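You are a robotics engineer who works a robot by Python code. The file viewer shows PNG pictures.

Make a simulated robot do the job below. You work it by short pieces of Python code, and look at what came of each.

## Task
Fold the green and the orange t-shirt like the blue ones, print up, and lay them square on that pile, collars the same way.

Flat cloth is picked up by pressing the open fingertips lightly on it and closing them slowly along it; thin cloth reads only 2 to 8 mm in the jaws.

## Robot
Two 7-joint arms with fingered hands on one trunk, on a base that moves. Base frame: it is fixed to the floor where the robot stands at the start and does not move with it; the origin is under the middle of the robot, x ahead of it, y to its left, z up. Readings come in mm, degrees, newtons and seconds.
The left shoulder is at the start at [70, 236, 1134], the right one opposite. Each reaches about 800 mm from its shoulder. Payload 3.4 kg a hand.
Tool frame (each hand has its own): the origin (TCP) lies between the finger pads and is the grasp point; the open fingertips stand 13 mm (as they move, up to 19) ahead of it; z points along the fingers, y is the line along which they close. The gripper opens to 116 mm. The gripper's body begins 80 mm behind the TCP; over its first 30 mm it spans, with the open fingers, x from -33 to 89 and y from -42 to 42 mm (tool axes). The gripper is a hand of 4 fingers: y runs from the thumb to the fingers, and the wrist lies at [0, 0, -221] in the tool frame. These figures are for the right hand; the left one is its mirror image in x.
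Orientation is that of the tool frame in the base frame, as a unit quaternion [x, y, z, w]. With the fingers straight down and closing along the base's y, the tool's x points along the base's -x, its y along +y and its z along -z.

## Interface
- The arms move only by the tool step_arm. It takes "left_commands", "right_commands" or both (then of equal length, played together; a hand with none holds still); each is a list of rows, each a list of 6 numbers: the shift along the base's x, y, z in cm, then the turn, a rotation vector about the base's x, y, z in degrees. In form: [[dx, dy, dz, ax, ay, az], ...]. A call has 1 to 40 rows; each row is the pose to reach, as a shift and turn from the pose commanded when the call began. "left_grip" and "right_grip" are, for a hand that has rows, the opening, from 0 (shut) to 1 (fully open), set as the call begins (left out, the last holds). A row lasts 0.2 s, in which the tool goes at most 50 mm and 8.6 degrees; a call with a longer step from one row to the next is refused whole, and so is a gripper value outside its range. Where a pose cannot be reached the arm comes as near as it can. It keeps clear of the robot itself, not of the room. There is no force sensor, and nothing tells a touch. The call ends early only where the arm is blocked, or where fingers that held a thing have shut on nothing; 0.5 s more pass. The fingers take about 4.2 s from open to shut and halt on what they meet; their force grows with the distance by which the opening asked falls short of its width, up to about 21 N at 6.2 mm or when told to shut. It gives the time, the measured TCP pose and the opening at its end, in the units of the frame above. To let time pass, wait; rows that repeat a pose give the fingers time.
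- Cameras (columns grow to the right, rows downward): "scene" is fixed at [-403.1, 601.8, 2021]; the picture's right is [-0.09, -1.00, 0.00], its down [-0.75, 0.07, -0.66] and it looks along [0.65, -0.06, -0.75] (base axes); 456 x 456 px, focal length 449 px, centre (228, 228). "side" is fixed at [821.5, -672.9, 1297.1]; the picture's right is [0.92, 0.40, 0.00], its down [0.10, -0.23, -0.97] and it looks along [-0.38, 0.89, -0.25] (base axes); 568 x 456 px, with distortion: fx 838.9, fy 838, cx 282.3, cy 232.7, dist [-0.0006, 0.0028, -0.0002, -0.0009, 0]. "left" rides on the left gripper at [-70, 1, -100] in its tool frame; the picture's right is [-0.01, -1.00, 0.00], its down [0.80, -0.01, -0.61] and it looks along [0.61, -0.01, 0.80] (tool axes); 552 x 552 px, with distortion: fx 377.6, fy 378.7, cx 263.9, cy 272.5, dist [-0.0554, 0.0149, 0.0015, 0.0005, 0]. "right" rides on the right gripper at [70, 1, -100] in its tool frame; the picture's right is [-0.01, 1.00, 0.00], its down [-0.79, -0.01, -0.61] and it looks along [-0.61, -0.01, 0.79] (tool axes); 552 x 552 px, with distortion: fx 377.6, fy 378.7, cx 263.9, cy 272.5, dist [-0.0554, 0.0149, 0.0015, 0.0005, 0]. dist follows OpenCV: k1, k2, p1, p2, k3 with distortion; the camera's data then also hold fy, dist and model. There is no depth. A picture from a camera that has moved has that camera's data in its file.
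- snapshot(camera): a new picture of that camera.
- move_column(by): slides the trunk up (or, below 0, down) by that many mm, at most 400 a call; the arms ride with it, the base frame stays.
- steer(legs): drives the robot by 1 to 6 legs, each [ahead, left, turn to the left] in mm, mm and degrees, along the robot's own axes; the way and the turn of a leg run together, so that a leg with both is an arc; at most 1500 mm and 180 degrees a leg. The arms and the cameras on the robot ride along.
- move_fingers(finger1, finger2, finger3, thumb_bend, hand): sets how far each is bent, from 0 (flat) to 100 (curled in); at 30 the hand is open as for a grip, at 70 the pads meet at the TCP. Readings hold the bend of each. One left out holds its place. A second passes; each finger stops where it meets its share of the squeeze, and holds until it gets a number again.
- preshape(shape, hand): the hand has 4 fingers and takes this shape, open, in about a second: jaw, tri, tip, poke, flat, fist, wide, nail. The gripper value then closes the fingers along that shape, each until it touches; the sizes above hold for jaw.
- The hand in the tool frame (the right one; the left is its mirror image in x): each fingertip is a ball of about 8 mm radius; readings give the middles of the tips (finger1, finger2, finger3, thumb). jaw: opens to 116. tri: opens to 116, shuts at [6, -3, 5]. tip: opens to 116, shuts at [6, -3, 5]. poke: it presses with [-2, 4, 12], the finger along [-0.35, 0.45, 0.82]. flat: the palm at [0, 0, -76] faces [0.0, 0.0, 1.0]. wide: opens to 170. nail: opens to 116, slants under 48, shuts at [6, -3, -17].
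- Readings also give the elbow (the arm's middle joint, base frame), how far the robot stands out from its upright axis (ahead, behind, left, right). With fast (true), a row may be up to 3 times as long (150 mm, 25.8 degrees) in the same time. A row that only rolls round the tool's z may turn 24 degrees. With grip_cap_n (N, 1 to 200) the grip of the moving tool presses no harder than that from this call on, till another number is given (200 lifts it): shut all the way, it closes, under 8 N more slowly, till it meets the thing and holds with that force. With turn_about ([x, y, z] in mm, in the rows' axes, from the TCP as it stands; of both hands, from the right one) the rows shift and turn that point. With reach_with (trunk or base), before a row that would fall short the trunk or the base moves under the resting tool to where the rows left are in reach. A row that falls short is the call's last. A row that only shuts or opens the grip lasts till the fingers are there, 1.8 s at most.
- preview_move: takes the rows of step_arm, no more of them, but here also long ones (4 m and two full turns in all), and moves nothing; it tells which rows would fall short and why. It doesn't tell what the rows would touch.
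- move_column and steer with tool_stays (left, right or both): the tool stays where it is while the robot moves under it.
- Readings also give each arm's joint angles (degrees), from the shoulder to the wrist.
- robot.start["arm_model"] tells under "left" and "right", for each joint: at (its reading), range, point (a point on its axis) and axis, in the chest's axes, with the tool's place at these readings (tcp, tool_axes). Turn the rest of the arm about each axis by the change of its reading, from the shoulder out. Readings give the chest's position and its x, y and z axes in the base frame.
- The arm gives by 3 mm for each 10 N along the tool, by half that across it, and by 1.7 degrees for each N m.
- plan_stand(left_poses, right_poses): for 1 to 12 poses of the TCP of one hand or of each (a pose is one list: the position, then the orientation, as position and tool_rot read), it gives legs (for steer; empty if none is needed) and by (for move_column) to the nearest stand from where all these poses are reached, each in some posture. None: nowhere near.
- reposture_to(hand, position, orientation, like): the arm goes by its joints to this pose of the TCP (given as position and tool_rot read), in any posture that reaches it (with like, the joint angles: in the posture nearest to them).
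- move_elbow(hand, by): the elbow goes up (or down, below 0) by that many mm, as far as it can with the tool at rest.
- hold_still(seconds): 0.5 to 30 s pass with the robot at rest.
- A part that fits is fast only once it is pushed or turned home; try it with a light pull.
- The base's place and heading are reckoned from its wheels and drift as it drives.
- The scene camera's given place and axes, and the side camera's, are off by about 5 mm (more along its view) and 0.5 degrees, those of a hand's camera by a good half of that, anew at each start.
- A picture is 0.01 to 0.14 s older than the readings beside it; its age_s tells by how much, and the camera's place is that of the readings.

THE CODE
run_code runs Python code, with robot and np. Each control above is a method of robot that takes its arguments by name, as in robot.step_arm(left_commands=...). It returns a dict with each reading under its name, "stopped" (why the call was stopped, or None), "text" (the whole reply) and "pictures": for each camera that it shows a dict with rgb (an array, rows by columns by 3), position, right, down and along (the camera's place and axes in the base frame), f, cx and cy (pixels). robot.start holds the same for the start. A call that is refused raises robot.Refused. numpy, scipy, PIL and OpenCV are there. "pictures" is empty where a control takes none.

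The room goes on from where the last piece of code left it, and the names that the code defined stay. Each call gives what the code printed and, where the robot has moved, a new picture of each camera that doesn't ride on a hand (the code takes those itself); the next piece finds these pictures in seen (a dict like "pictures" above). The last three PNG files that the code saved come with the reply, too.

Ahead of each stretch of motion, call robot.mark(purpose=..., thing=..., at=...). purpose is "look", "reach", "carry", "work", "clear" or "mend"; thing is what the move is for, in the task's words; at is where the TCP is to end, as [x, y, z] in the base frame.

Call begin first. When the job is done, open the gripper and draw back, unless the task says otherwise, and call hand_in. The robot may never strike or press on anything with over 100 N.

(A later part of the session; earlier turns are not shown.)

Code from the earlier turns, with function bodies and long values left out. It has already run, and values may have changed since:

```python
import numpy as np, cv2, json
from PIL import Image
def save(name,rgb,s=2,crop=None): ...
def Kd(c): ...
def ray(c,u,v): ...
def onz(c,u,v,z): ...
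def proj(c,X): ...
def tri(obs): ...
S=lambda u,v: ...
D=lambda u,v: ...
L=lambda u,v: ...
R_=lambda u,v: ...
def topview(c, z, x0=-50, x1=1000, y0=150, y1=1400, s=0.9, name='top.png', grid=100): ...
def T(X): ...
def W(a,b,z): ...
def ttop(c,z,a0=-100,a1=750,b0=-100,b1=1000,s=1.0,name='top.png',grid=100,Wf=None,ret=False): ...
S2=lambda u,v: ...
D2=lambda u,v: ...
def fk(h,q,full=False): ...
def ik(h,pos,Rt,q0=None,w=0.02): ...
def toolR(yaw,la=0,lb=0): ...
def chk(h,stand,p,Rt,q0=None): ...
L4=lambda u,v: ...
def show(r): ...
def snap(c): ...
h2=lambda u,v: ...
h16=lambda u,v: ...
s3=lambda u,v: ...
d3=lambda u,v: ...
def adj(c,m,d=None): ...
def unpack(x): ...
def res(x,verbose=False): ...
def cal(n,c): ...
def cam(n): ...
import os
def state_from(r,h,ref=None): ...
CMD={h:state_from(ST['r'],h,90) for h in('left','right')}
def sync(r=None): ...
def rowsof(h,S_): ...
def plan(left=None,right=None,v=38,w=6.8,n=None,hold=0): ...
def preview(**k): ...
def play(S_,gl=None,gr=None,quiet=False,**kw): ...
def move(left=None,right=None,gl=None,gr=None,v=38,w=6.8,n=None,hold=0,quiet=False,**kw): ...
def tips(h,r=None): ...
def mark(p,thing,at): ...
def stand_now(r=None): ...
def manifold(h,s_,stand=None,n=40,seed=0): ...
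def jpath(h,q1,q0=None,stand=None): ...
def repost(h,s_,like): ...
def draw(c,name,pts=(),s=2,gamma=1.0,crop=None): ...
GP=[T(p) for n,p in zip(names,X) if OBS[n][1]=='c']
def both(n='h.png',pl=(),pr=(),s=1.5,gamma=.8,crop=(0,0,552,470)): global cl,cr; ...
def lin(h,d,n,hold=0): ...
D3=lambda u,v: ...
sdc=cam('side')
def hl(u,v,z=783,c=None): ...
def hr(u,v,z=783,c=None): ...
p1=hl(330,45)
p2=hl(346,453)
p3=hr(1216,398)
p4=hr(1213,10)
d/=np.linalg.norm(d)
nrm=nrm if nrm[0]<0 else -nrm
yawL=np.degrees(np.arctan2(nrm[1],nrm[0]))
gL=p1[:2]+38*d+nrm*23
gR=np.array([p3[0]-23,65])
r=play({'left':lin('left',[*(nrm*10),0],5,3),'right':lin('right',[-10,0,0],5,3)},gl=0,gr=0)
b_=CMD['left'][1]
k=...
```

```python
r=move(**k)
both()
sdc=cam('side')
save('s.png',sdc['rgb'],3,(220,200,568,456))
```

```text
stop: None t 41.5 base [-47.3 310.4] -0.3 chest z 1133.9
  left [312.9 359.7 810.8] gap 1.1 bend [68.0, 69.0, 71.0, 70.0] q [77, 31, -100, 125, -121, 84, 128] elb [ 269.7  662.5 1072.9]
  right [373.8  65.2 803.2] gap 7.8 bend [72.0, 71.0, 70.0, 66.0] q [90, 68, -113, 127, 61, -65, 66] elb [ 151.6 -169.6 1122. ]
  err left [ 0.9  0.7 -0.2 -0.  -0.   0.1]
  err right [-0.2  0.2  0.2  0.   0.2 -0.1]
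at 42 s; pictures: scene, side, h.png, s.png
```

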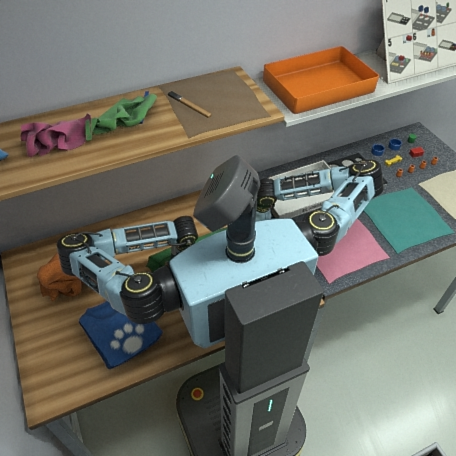

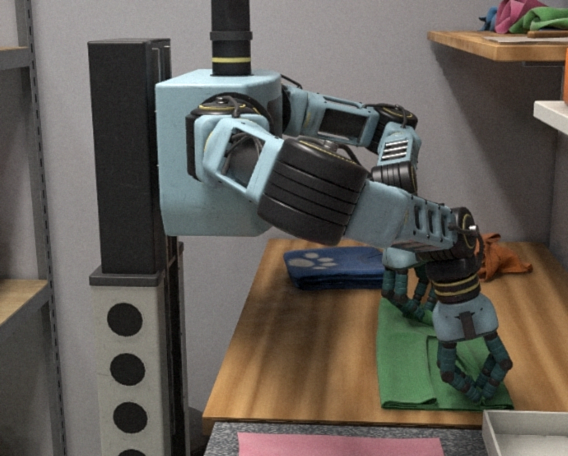

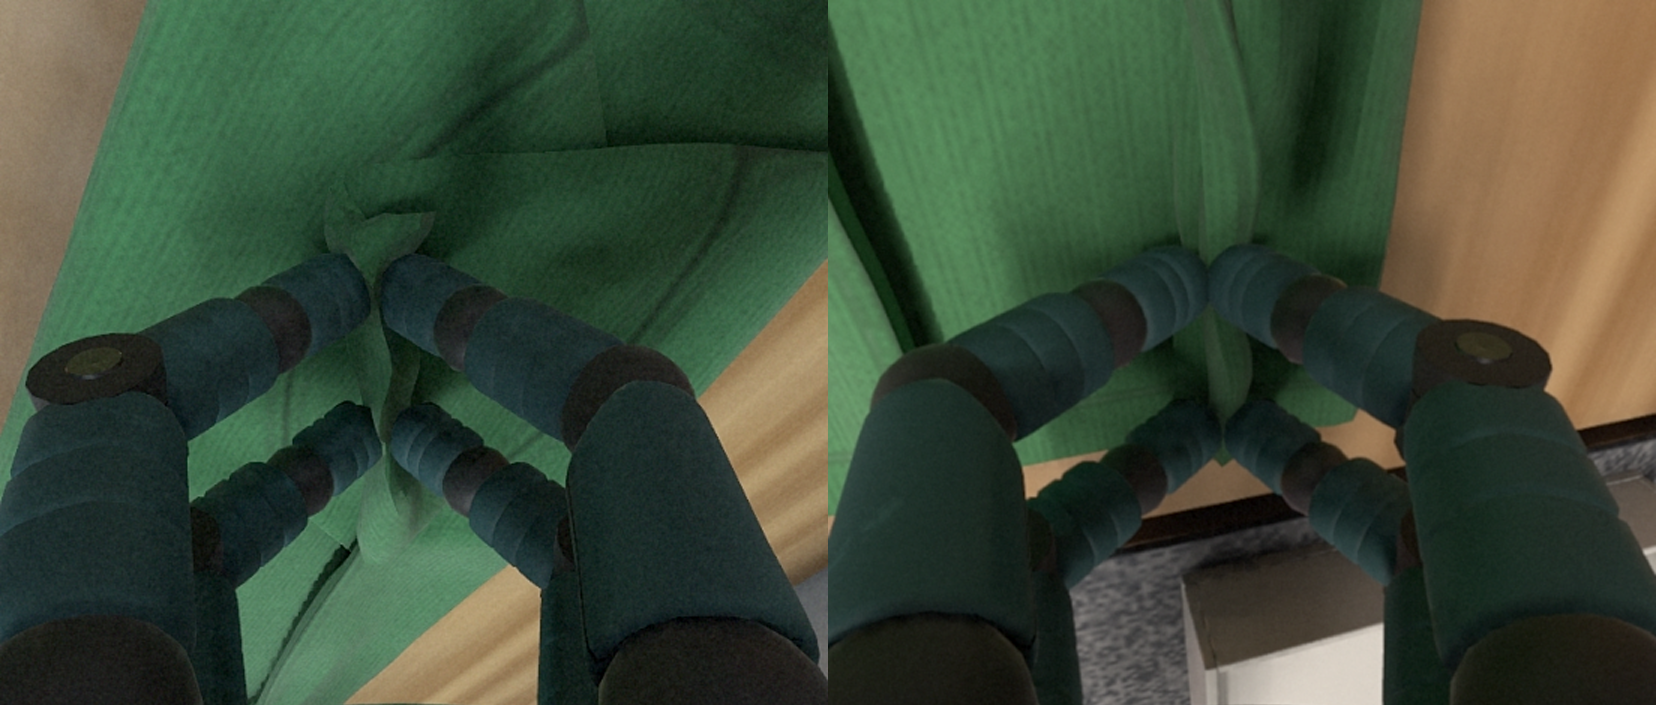

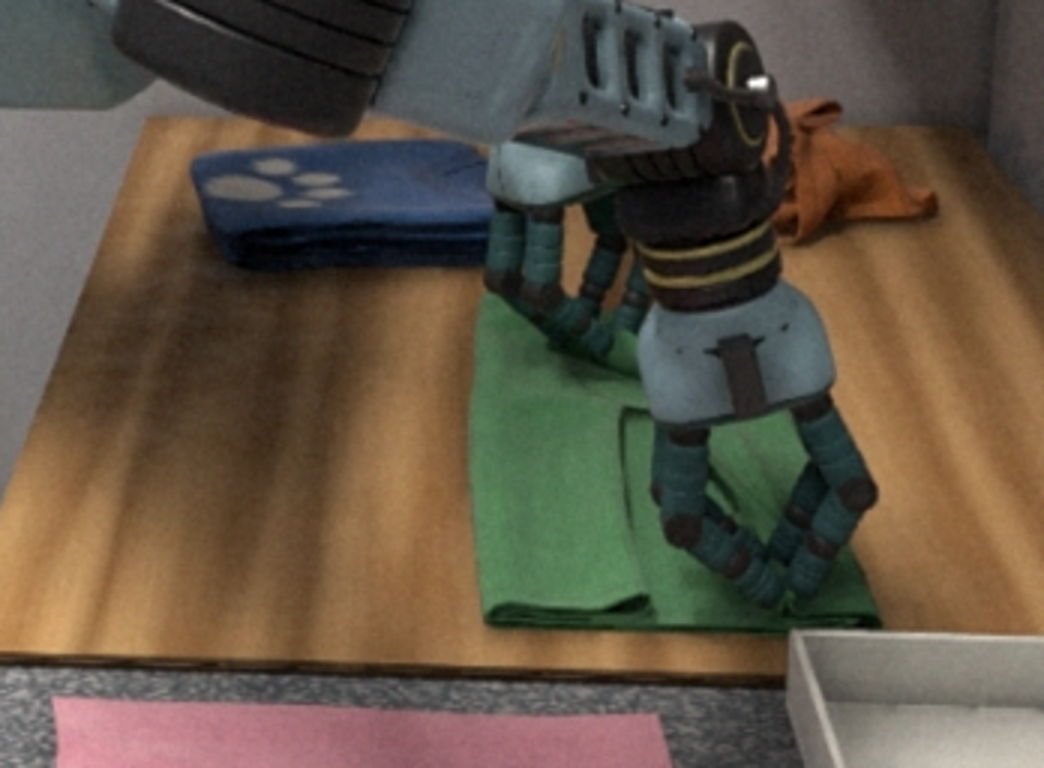

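```python
print('far fold',hr(1357,410,785),hr(1421,5,785),hl(826,265,786),hl(515,563,786),hl(348,703,786))
print('near fold',hl(145,5,786),hl(3,430,786))
print('side',[T(onz(sdc,*D3(u,v),z)) for u,v,z in[(482,615,785),(881,620,785),(470,500,785),(470,400,785)]])
```

```text
far fold [418.8  35.4 785. ] [418.6 131.  785. ] [417.2 428.5 786. ] [426.7 279.3 786. ] [426.2 134.3 786. ]
near fold [246.3 395.4 786. ] [241.1 289.2 786. ]
side [array([236.5,  34.9, 785. ]), array([414.1,  39.9, 785. ]), array([235.2, 162.4, 785. ]), array([239.5, 298.5, 785. ])]
at 42 s; pictures: none, as the robot has not moved
```

```python
r=move(left=[(303,b_,811,211,-12,0)],right=[(363,65,803,0,-15,0)],n=2,quiet=True)
mark('work','green t-shirt: let go and smooth the far flap',(237,319,822))
S1={'left':lin('left',[-12,-7.5,0,0,4,0],5),'right':lin('right',[-14,0,1,0,5,0],5)}
play(S1,gl=26,gr=26,quiet=True)
r=move(left=[(285,b_-11,808,211,0,0),(248,b_-34,808,211,0,0),(237,b_-41,824,211,0,0)],right=[(343,65,803,0,0,0),(305,65,804,0,0,0),(295,65,820,0,0,0)],v=12,w=5)
both()
sdc=cam('side')
save('s.png',sdc['rgb'],3,(220,200,568,456))
```

```text
stop: None t 46.3 base [-47.3 310.4] -0.3 chest z 1134.5
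  left [237.9 318.3 823.8] gap 26.7 bend [61.0, 61.0, 61.0, 60.0] q [75, 22, -96, 124, -108, 88, 135] elb [ 282.7  620.1 1064. ]
  right [295.   65.  819.8] gap 26.2 bend [61.0, 61.0, 61.0, 61.0] q [93, 72, -113, 133, 76, -75, 62] elb [ 132.9 -178.  1128. ]
  err left [ 0.9  0.4 -0.2 -0.1 -0.2 -0. ]
  err right [ 0.   0.  -0.2 -0.1  0.1  0.1]
at 46 s; pictures: scene, side, h.png, s.png
```

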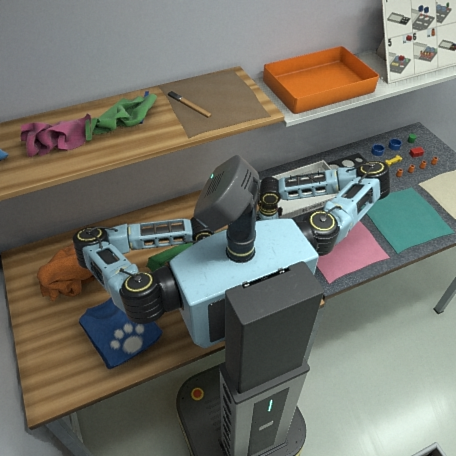

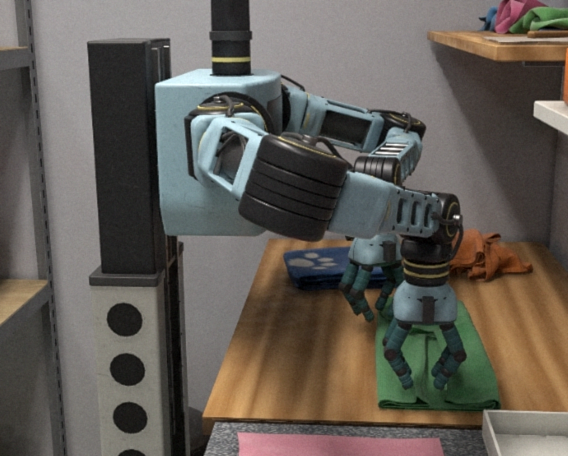

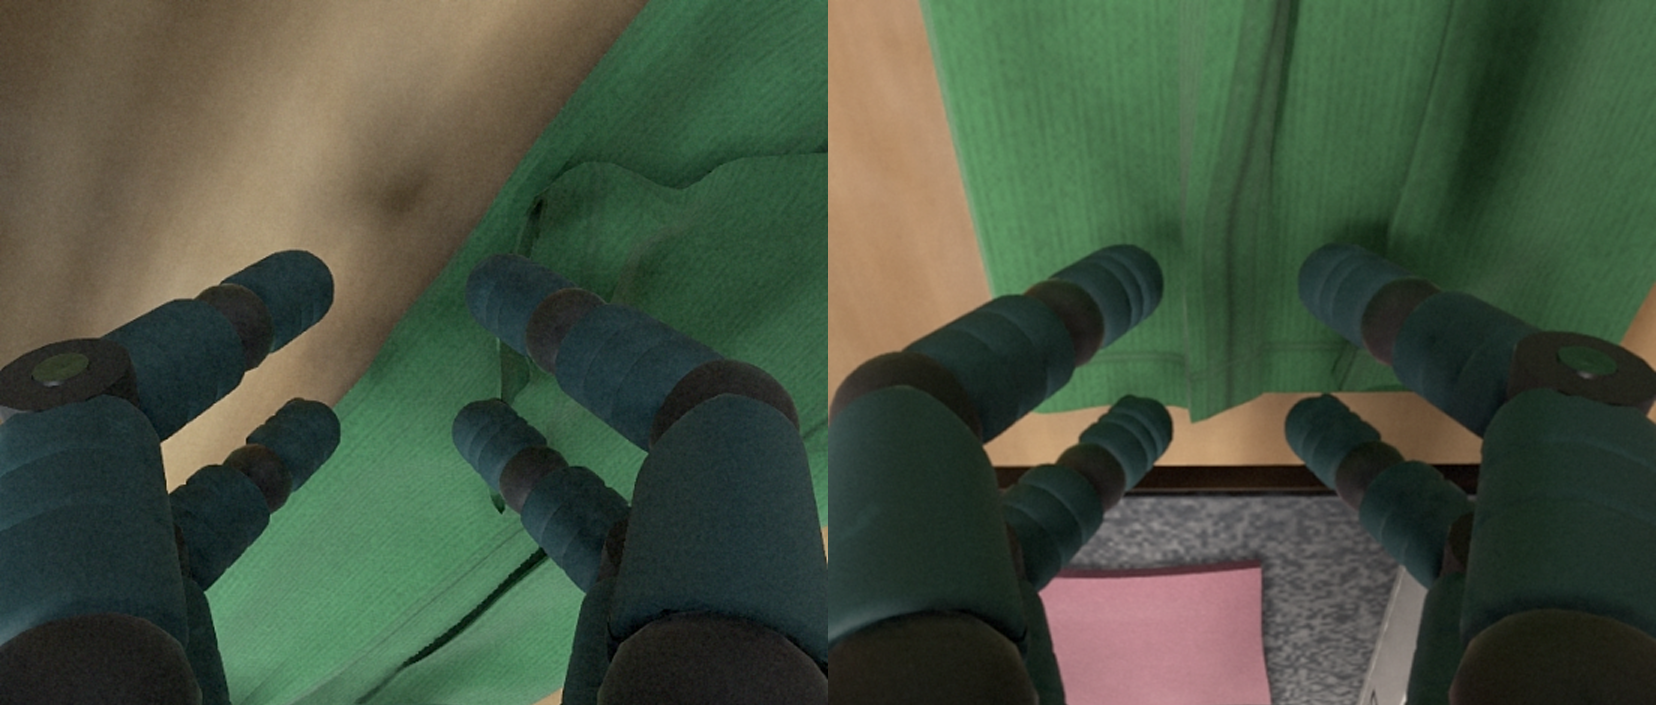

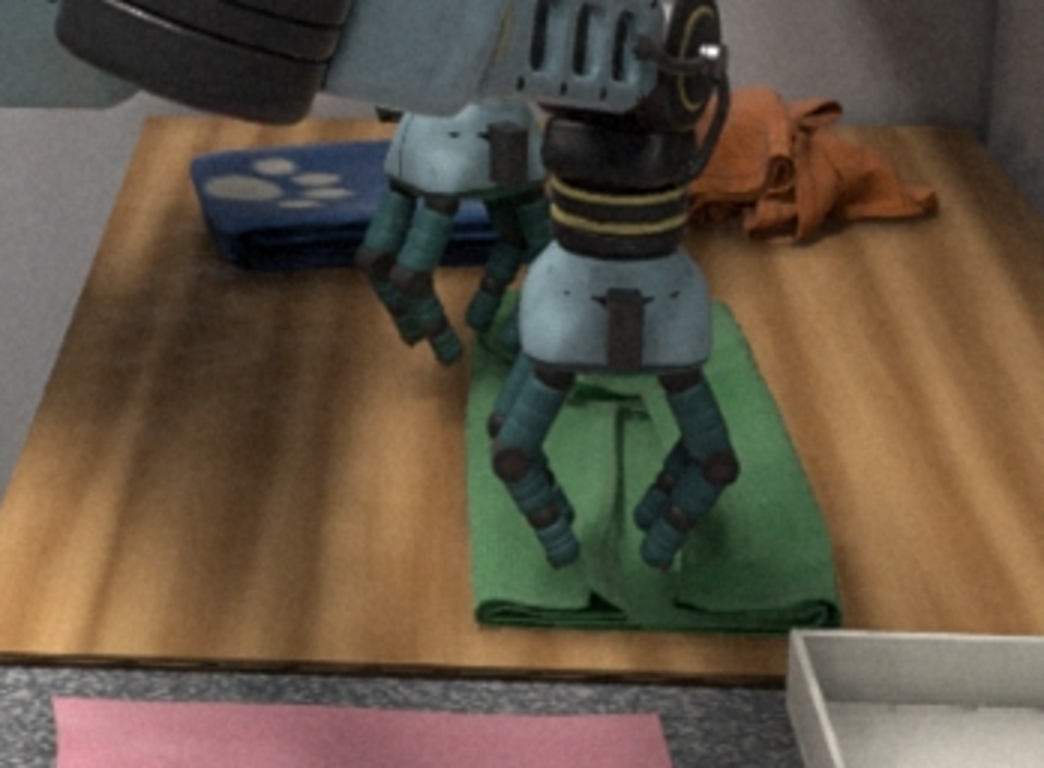

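```python
k=dict(left=[(245,330,840,205,0,0),(275,360,860,185,0,0),(330,410,875,150,0,0),(385,435,865,110,0,0),(388,438,860,90,0,0)],
       right=[(300,65,808,0,-12,0),(332,65,807,0,-12,0),(325,130,850,20,-5,0),(270,340,870,70,0,0),(258,438,860,90,0,0)])
preview(**k)
```

```text
23 rows: every row is in reach
left fingertips at the last pose, as now bent (base frame): [[554.0, 786.0, 855.0], [518.0, 773.0, 856.0], [531.0, 734.0, 855.0], [566.0, 745.0, 856.0]]
right fingertips at the last pose, as now bent (base frame): [[395.0, 732.0, 856.0], [431.0, 744.0, 856.0], [444.0, 704.0, 855.0], [408.0, 692.0, 855.0]]
at 46 s; pictures: scene, side
```

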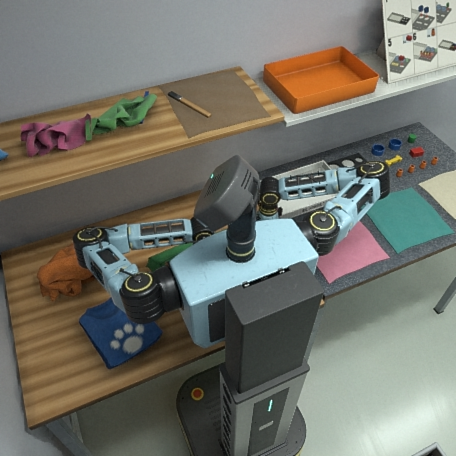

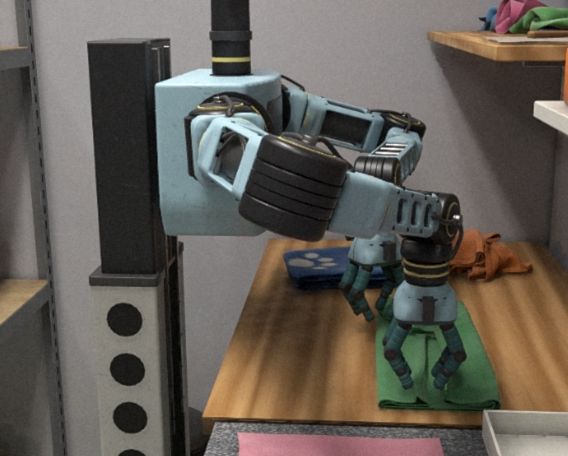

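```python
mark('work','green t-shirt: smooth the hem flap',(332,65,807))
move(left=[(240,324,835,208,0,0),(255,340,855,197,0,0)],right=[(298,65,807,0,-12,0),(333,65,807,0,-12,0)],v=12,w=6,quiet=True)
mark('reach','green t-shirt: both shoulders',(258,438,860))
r=move(left=[(300,385,872,165,0,0),(370,428,870,120,0,0),(388,438,860,90,0,0)],right=[(328,110,850,15,-6,0),(272,330,872,65,0,0),(258,438,860,90,0,0)],gl=38,gr=38)
both()
sdc=cam('side')
save('s.png',sdc['rgb'],3,(220,200,568,456))
a1=ttop(cl,788,200,450,330,520,3,'t1.png',25);a2=ttop(cr,788,200,450,330,520,3,'t2.png',25)
Image.fromarray(np.hstack([np.array(Image.open('t1.png')),np.array(Image.open('t2.png'))])).save('t.png');os.remove('t1.png');os.remove('t2.png')
```

```text
stop: None t 53.5 base [-47.3 310.4] -0.3 chest z 1134.5
  left [388.3 438.8 859.4] gap 38.1 bend [57.0, 57.0, 57.0, 56.0] q [85, 42, -93, 110, -96, 85, -21] elb [ 248.4  708.8 1112. ]
  right [258.8 438.  860. ] gap 37.8 bend [57.0, 57.0, 57.0, 57.0] q [91, -8, -100, 95, 90, -80, 13] elb [ 292.8  138.4 1135. ]
  err left [ 0.3  0.8 -0.6  0.2  0.3  0.3]
  err right [ 0.8  0.   0.  -0.1  0.1 -0.1]
at 54 s; pictures: scene, side, h.png, s.png, t.png
```

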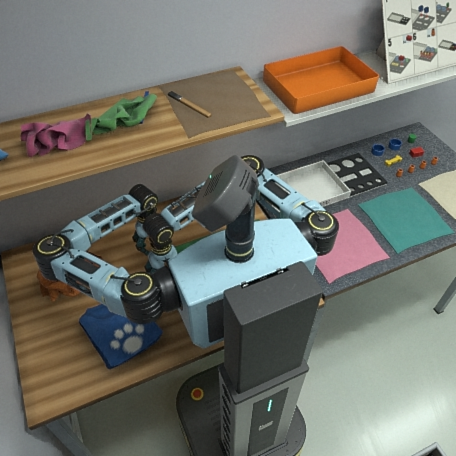

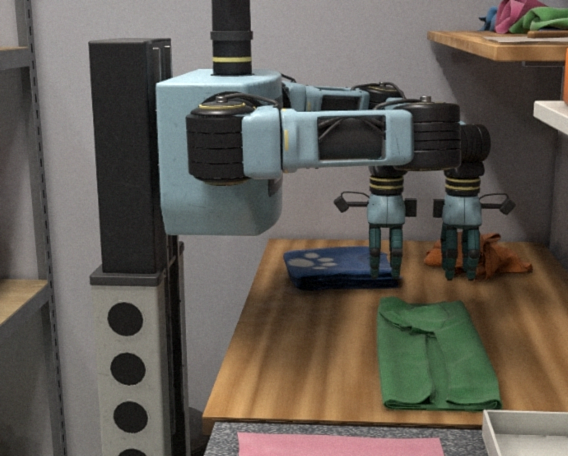

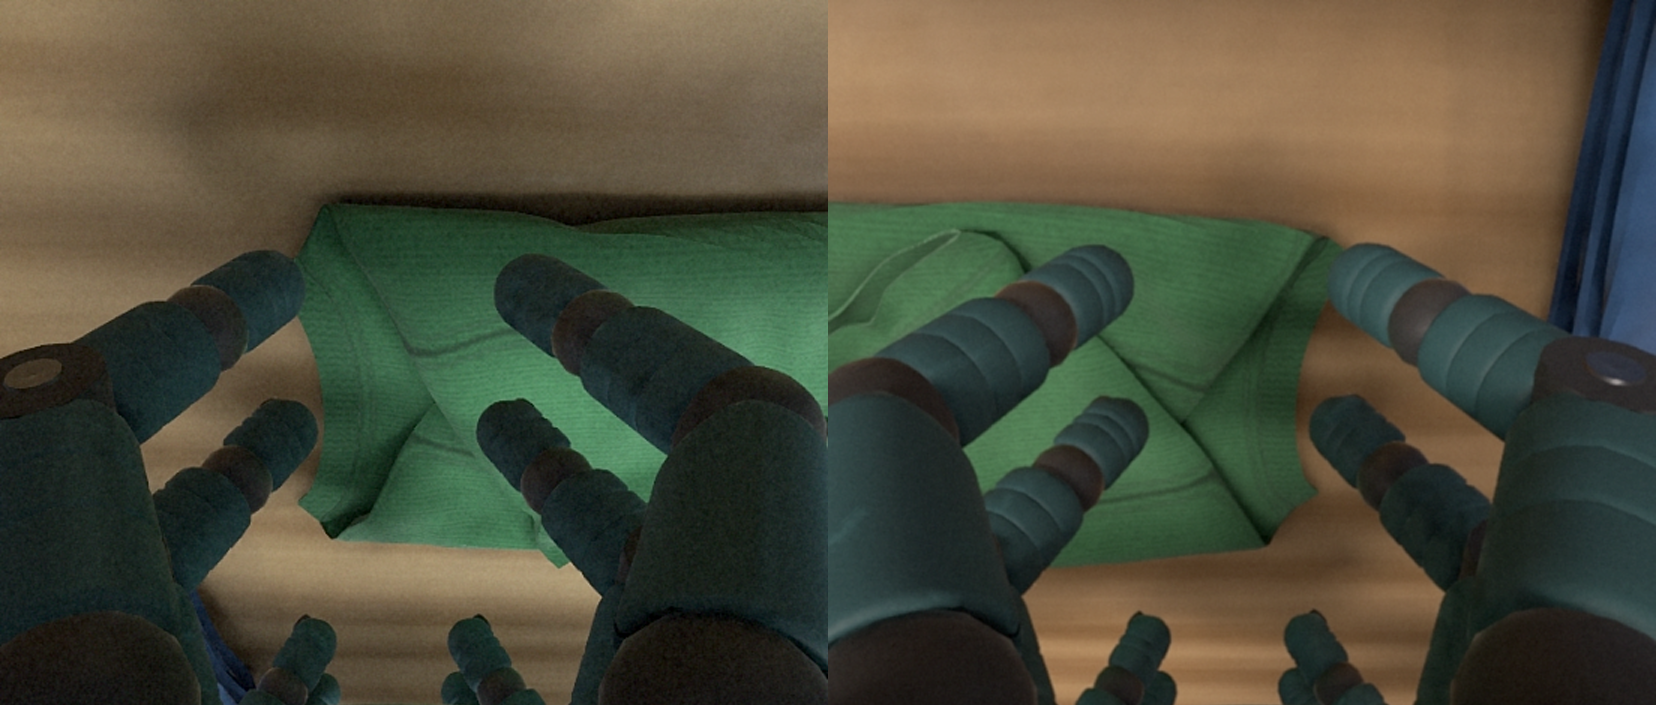

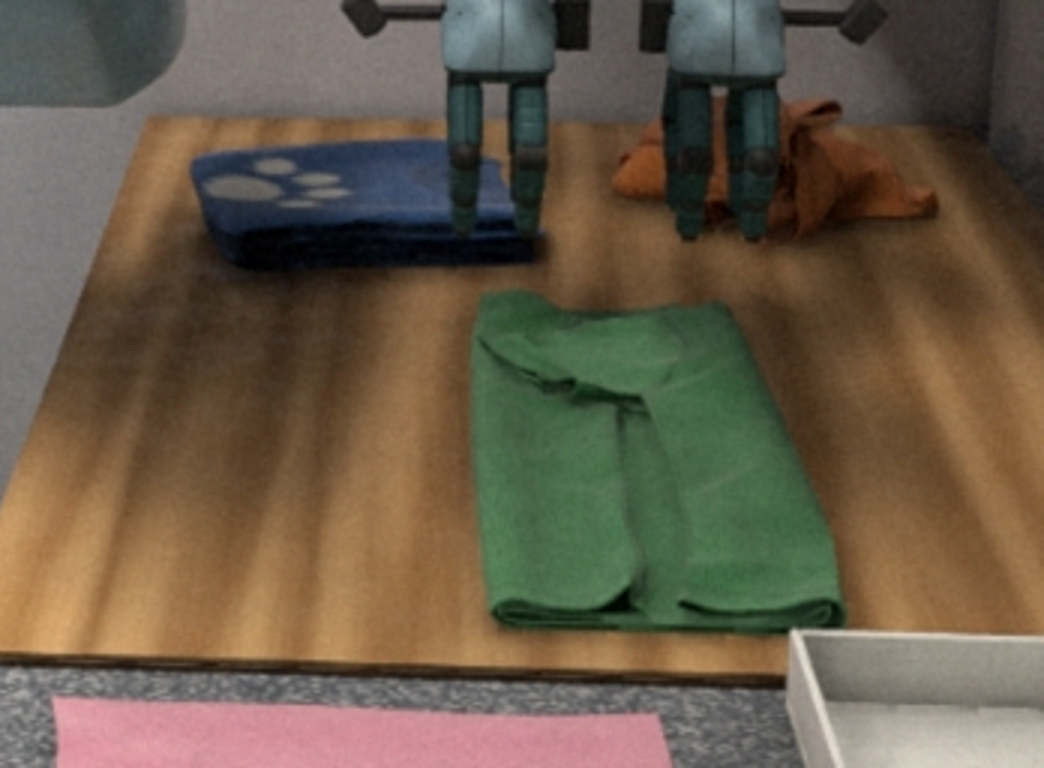

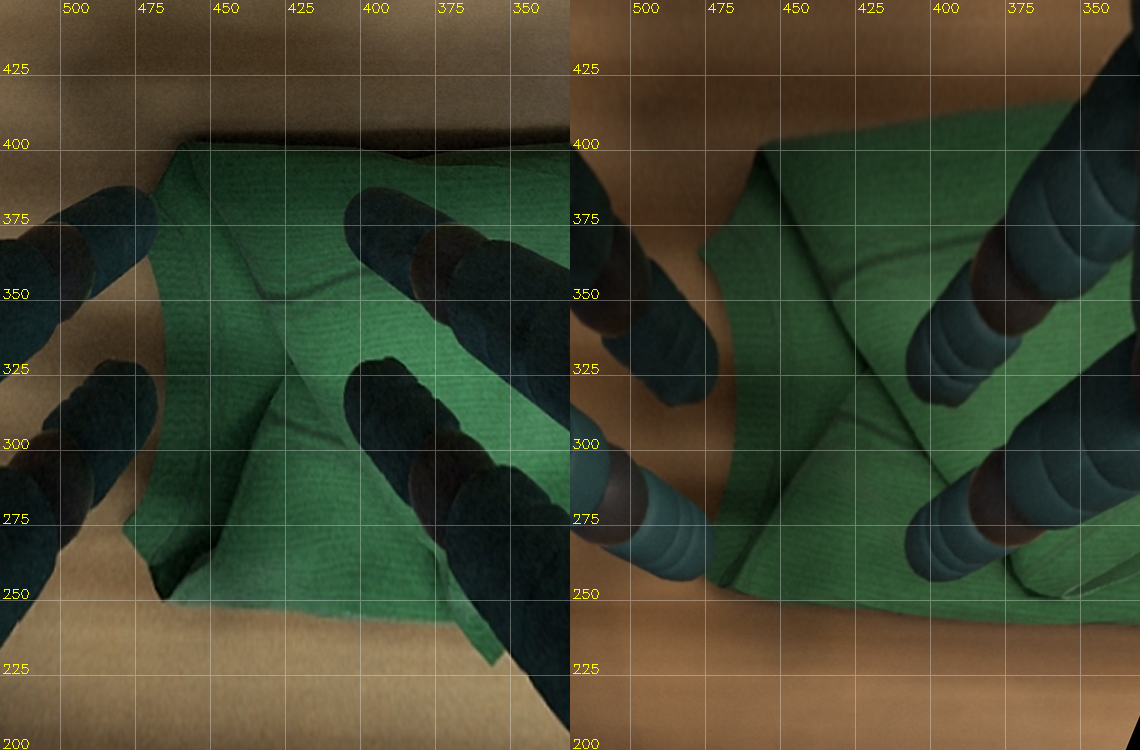

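```python
mark('reach','green t-shirt: both shoulders',(269,441,793))
k=dict(left=[(381,437,815,90,3,0),(380,437,793,90,3,0)],right=[(268,441,815,90,-3,0),(269,441,793,90,-3,0)],v=18)
preview(**k)
r=move(**k,gl=31,gr=31)
both('h0.png')
mark('work','green t-shirt: pinch the shoulders',(269,431,793))
r=play({'left':lin('left',[0,-10,0],5,3),'right':lin('right',[0,-10,0],5,3)},gl=0,gr=0)
both()
```

```text
5 rows: every row is in reach
left fingertips at the last pose, as now bent (base frame): [[544.0, 788.0, 787.0], [508.0, 776.0, 789.0], [526.0, 724.0, 789.0], [561.0, 736.0, 787.0]]
right fingertips at the last pose, as now bent (base frame): [[402.0, 744.0, 787.0], [438.0, 756.0, 790.0], [456.0, 705.0, 789.0], [420.0, 693.0, 787.0]]
stop: None t 54.9 base [-47.3 310.4] -0.3 chest z 1134.7
  left [380.2 436.7 796.9] gap 31.4 bend [59.0, 59.0, 59.0, 59.0] q [78, 40, -97, 105, -100, 79, -23] elb [ 250.8  700.6 1085. ]
  right [269.  440.9 795.6] gap 31.4 bend [60.0, 60.0, 60.0, 59.0] q [86, -11, -108, 90, 83, -73, 13] elb [ 289.1  152.4 1110. ]
  err left [ 0.2 -0.3  3.9 -0.1 -0.1  0.5]
  err right [-0.  -0.1  2.6 -0.  -0.1  0.1]
stop: None t 57.1 base [-47.3 310.4] -0.3 chest z 1134.3
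  left [380.5 426.6 796.1] gap 9.3 bend [72.0, 70.0, 69.0, 63.0] q [78, 38, -97, 104, -100, 80, -22] elb [ 255.6  692.6 1083.1]
  right [269.5 431.4 795. ] gap 6.1 bend [74.0, 73.0, 66.0, 65.0] q [87, -9, -108, 93, 83, -73, 14] elb [ 291.3  143.2 1111. ]
  err left [ 0.5 -0.4  3.1 -0.   0.1  0.4]
  err right [ 0.5  0.4  2.  -0.  -0.1  0.1]
at 57 s; pictures: scene, side, h0.png, h.png
```

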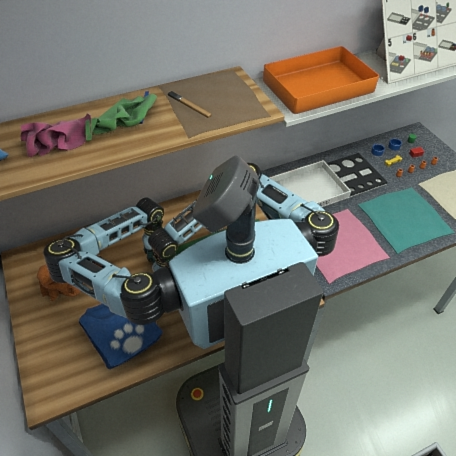

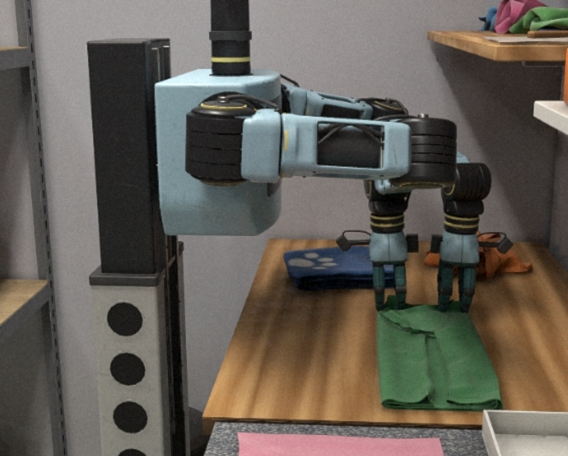

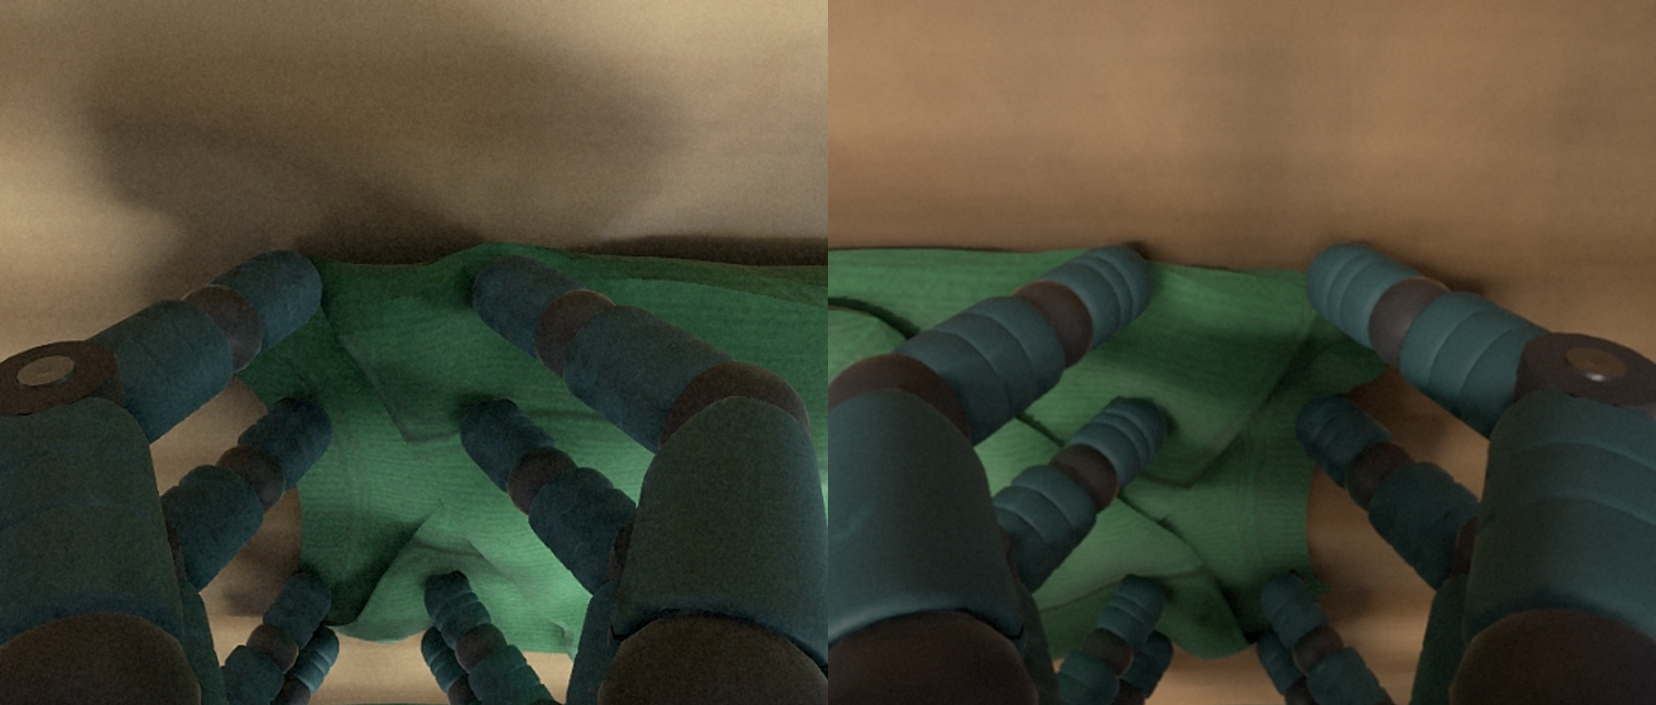

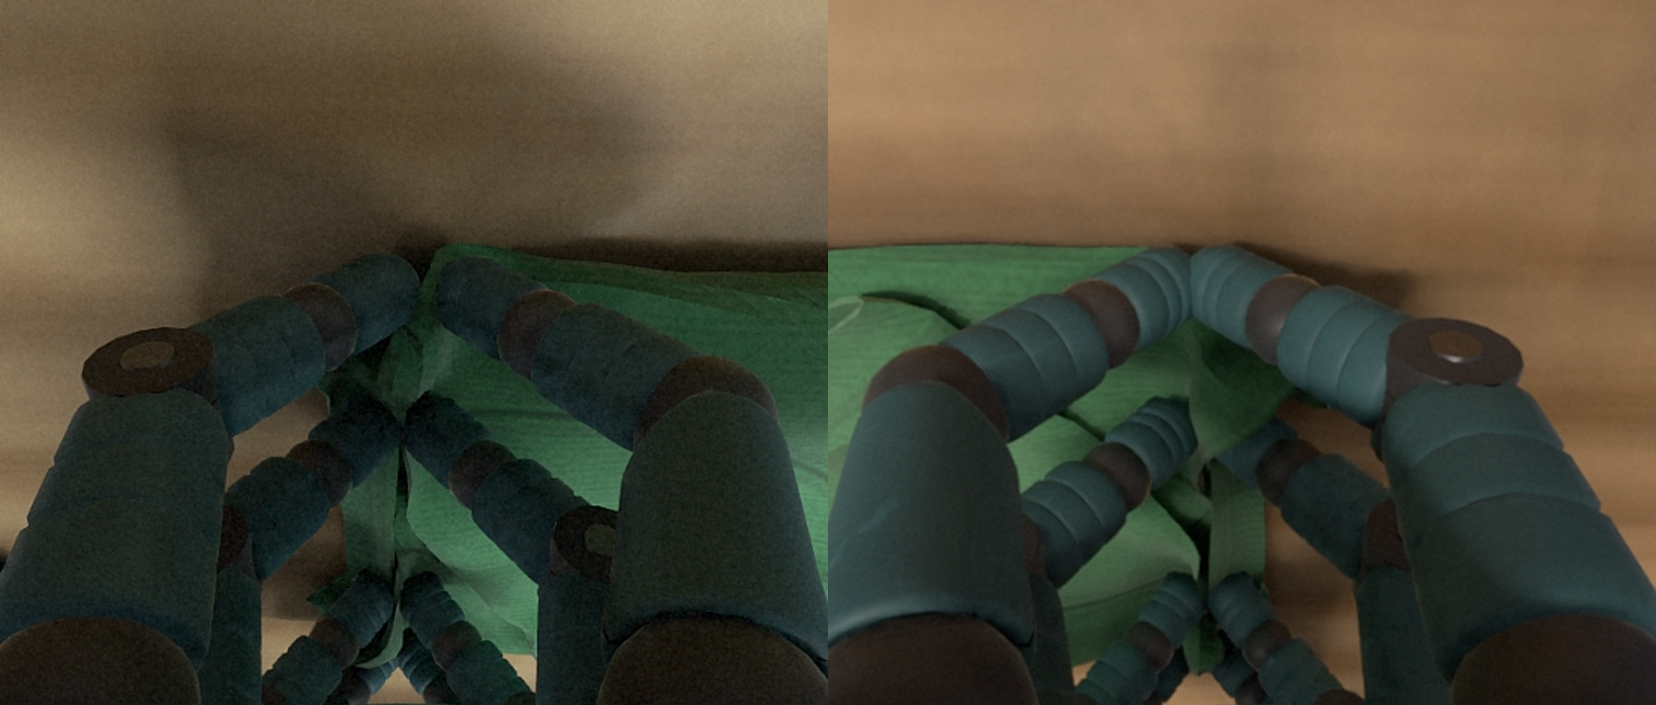

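```python
mark('work','green t-shirt: fold the collar half over to the hem',(269,98,815))
r=move(left=[(382,420,825,90,3,0),(383,395,868,90,3,0)],right=[(267,424,825,90,-3,0),(266,399,868,90,-3,0)],v=22)
both()
sdc=cam('side')
save('s.png',sdc['rgb'],4,(320,200,568,420))
```

```text
clock: 58.7
left_position: [551.5, 717.1, 867.7]
left_tool_rot: [-0.162, 0.986, -0.005, -0.027]
left_finger_gap: 9.3
left_shape: jaw
left_bend: [72.0, 70.0, 69.0, 63.0]
left_fingertips: [[-18.7, 3.0, 3.0], [18.9, 7.2, 4.4], [18.6, -9.2, 4.6], [-19.4, -13.6, 2.4]]
left_joint angles: [85.2, 33.6, -92.5, 104.9, -92.3, 86.9, -18.4]
left_elbow: [356.0, 945.0, 1113.0]
right_position: [440.2, 683.0, 867.7]
right_tool_rot: [-0.162, 0.986, 0.005, 0.027]
right_finger_gap: 0.0
right_shape: jaw
right_bend: [71.0, 72.0, 65.0, 70.0]
right_fingertips: [[19.0, 3.6, 6.0], [-18.9, 2.7, 4.5], [-19.3, -15.8, 4.0], [17.8, -7.4, 6.2]]
right_joint angles: [93.9, 0.0, -100.5, 105.2, 87.8, -79.6, 15.2]
right_elbow: [566.0, 413.0, 1148.0]
left joints allow a turn about the tool's z of: [150.0, -190.0]
right joints allow a turn about the tool's z of: [160.0, -180.0]
trunk travel left (down, up): [-641.0, 299.0]
robot x, y, heading: [170.7, 498.9, 18.4]
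stands out: [530.0, 260.0, 420.0, 290.0]
chest position: [177.1, 502.3, 1134.7]
chest axes: [[0.9483, 0.3173, -0.0028], [-0.3173, 0.9483, -0.0005], [0.0025, 0.0013, 1.0]]
stopped in row 5 (right hand): the held thing left the tool; the commanded pose is now the measured one
stop: stopped in row 5 (right hand): the held thing left the tool; the commanded pose is now the measured one t 58.7 base [-47.3 310.4] -0.3 chest z 1134.7
  left [383.4 395.  867.7] gap 9.3 bend [72.0, 70.0, 69.0, 63.0] q [85, 34, -92, 105, -92, 87, -18] elb [ 271.3  673.6 1113. ]
  right [267.  398.4 867.7] gap 0.0 bend [71.0, 72.0, 65.0, 70.0] q [94, 0, -100, 105, 88, -80, 15] elb [ 299.6  102.3 1148. ]
  err left [0. 0. 0. 0. 0. 0.]
  err right [0. 0. 0. 0. 0. 0.]
at 59 s; pictures: scene, side, h.png, s.png
```

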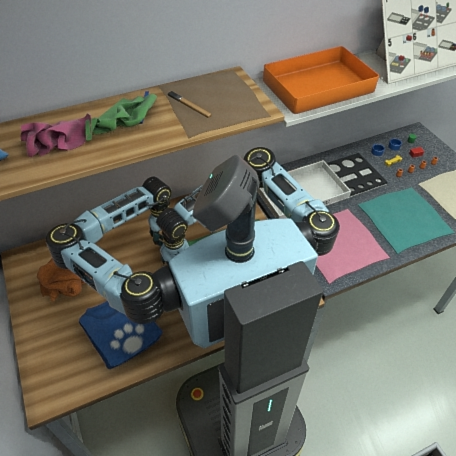

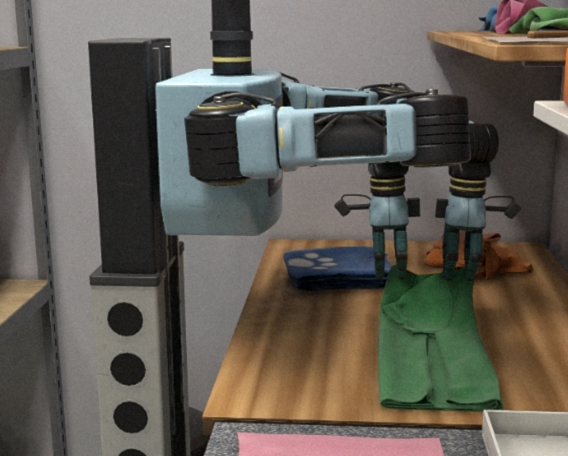

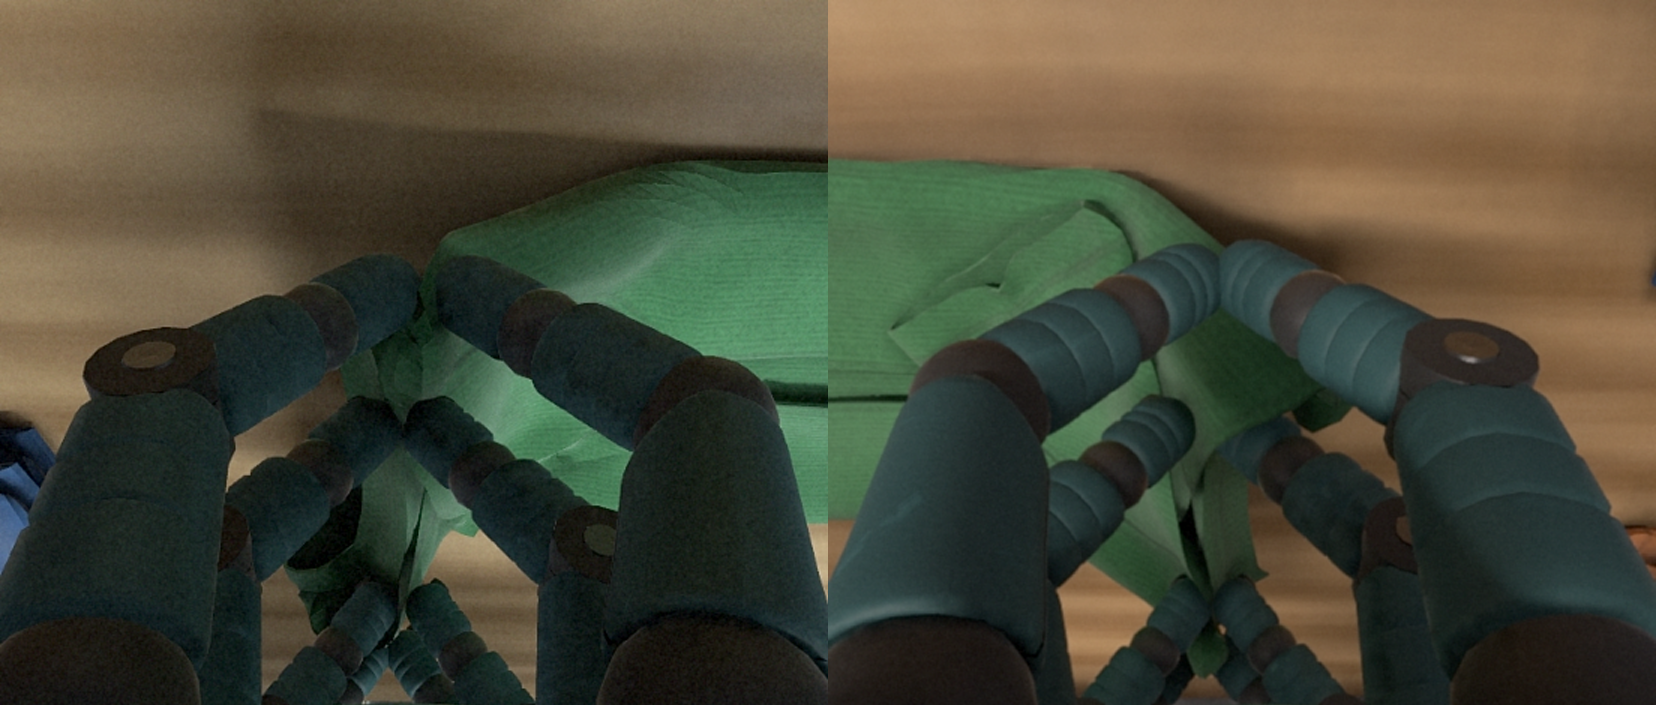

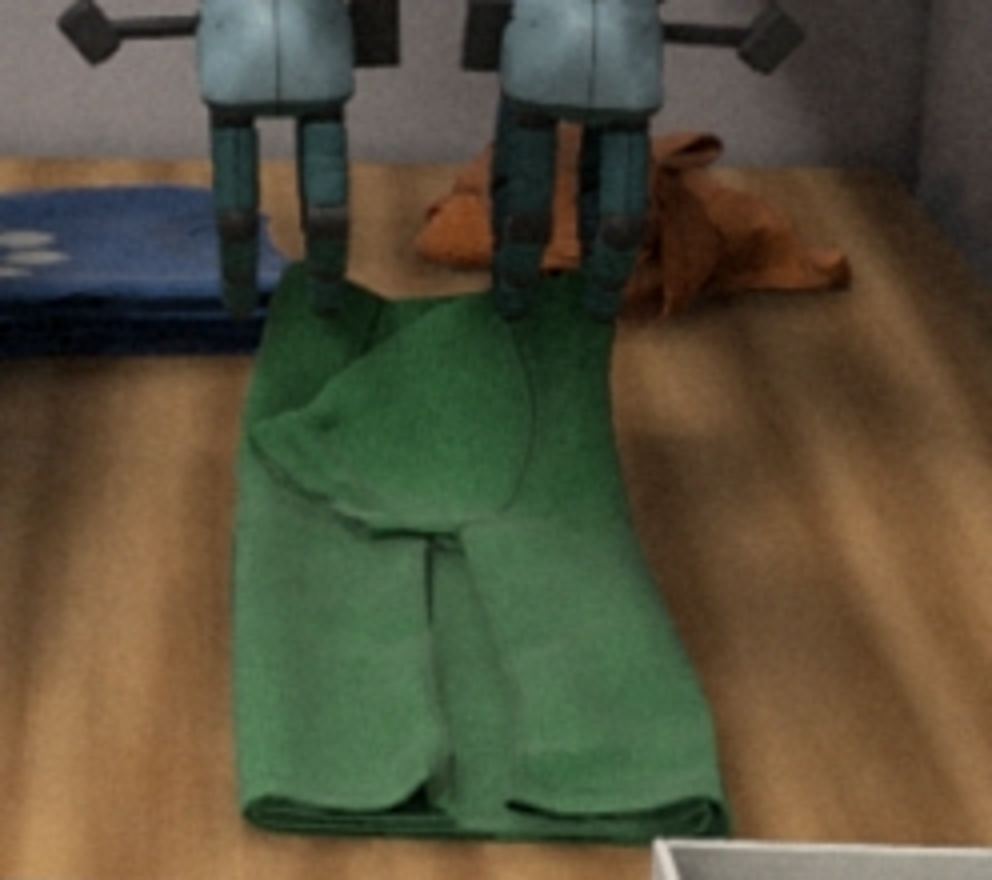

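```python
for lb in (0,8,15):
    k=dict(left=[(384,335,905,90,3,0),(384,262,918,90,3,0),(384,180,885,90,3,lb*.5),(384,122,842,90,3,lb*.9),(384,98,818,90,3,lb)],
       right=[(266,339,905,90,-3,0),(266,266,918,90,-3,0),(266,184,885,90,-3,0),(266,126,842,90,-3,-3),(266,102,818,90,-3,-5)],v=30)
    preview(**k)
```

```text
13 rows: left hand would fall short: row 11, 12, 13 (row 11: joint 2 at its end (1 is at the shoulder); short by 17.0 mm and 0.0 degrees; no clear posture reaches the last pose from here; it does with the base 0.0 mm ahead and -100.0 to the left and the trunk moved by -150.0; with reach_with the robot looks for a place from which the rows are in reach)
left fingertips at the last pose, as now bent (base frame): [[664.0, 445.0, 814.0], [627.0, 437.0, 814.0], [632.0, 421.0, 814.0], [670.0, 429.0, 815.0]]
right fingertips at the last pose, as now bent (base frame): [[515.0, 401.0, 811.0], [551.0, 411.0, 814.0], [557.0, 394.0, 813.0], [520.0, 390.0, 810.0]]
13 rows: left hand would fall short: row 13 (row 13: joint 2 at its end (1 is at the shoulder); short by 19.0 mm and 0.0 degrees; no clear posture reaches the last pose from here; it does with the base 0.0 mm ahead and -100.0 to the left; it does with the tool turned by [-28.0, -10.0, 2.0] degrees about the base axes; with reach_with the robot looks for a place from which the rows are in reach)
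left fingertips at the last pose, as now bent (base frame): [[664.0, 445.0, 813.0], [627.0, 436.0, 813.0], [632.0, 421.0, 815.0], [670.0, 429.0, 817.0]]
right fingertips at the last pose, as now bent (base frame): [[515.0, 401.0, 811.0], [551.0, 411.0, 814.0], [557.0, 394.0, 813.0], [520.0, 390.0, 810.0]]
13 rows: every row is in reach
left fingertips at the last pose, as now bent (base frame): [[664.0, 444.0, 813.0], [627.0, 435.0, 812.0], [632.0, 421.0, 816.0], [670.0, 429.0, 819.0]]
right fingertips at the last pose, as now bent (base frame): [[515.0, 401.0, 811.0], [551.0, 411.0, 814.0], [557.0, 394.0, 813.0], [520.0, 390.0, 810.0]]
at 59 s; pictures: scene, side
```

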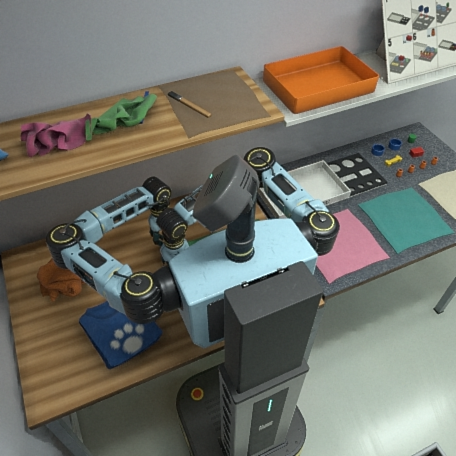

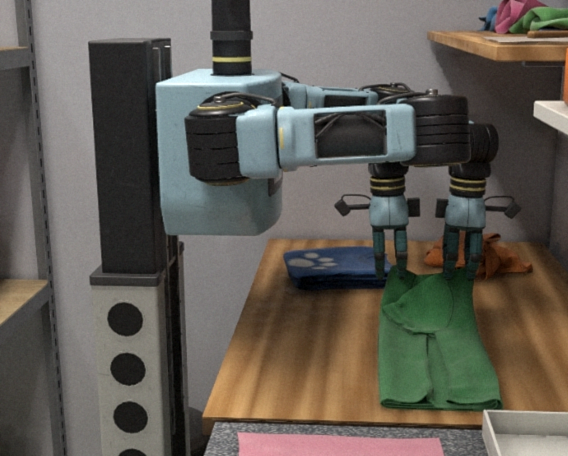

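```python
r=move(left=[(384,335,905,90,3,0),(384,262,918,90,3,2),(384,190,890,90,3,7)],right=[(266,339,905,90,-3,0),(266,266,918,90,-3,0),(266,194,890,90,-3,0)],v=32)
both()
sdc=cam('side')
save('s.png',sdc['rgb'],4,(320,200,568,420))
```

```text
stop: None t 61.8 base [-47.3 310.4] -0.3 chest z 1134.0
  left [384.7 189.8 890. ] gap 9.3 bend [72.0, 70.0, 69.0, 63.0] q [85, -2, -89, 75, -90, 84, -13] elb [ 299.3  506.8 1113. ]
  right [265.9 193.8 890.2] gap 0.0 bend [71.0, 73.0, 66.0, 70.0] q [98, 47, -102, 139, 86, -82, 2] elb [ 232.3 -106.1 1157. ]
  err left [ 0.7 -0.2  0.  -0.1 -0.  -0.2]
  err right [-0.1 -0.2  0.2 -0.1  0.1 -0.1]
at 63 s; pictures: scene, side, h.png, s.png
```

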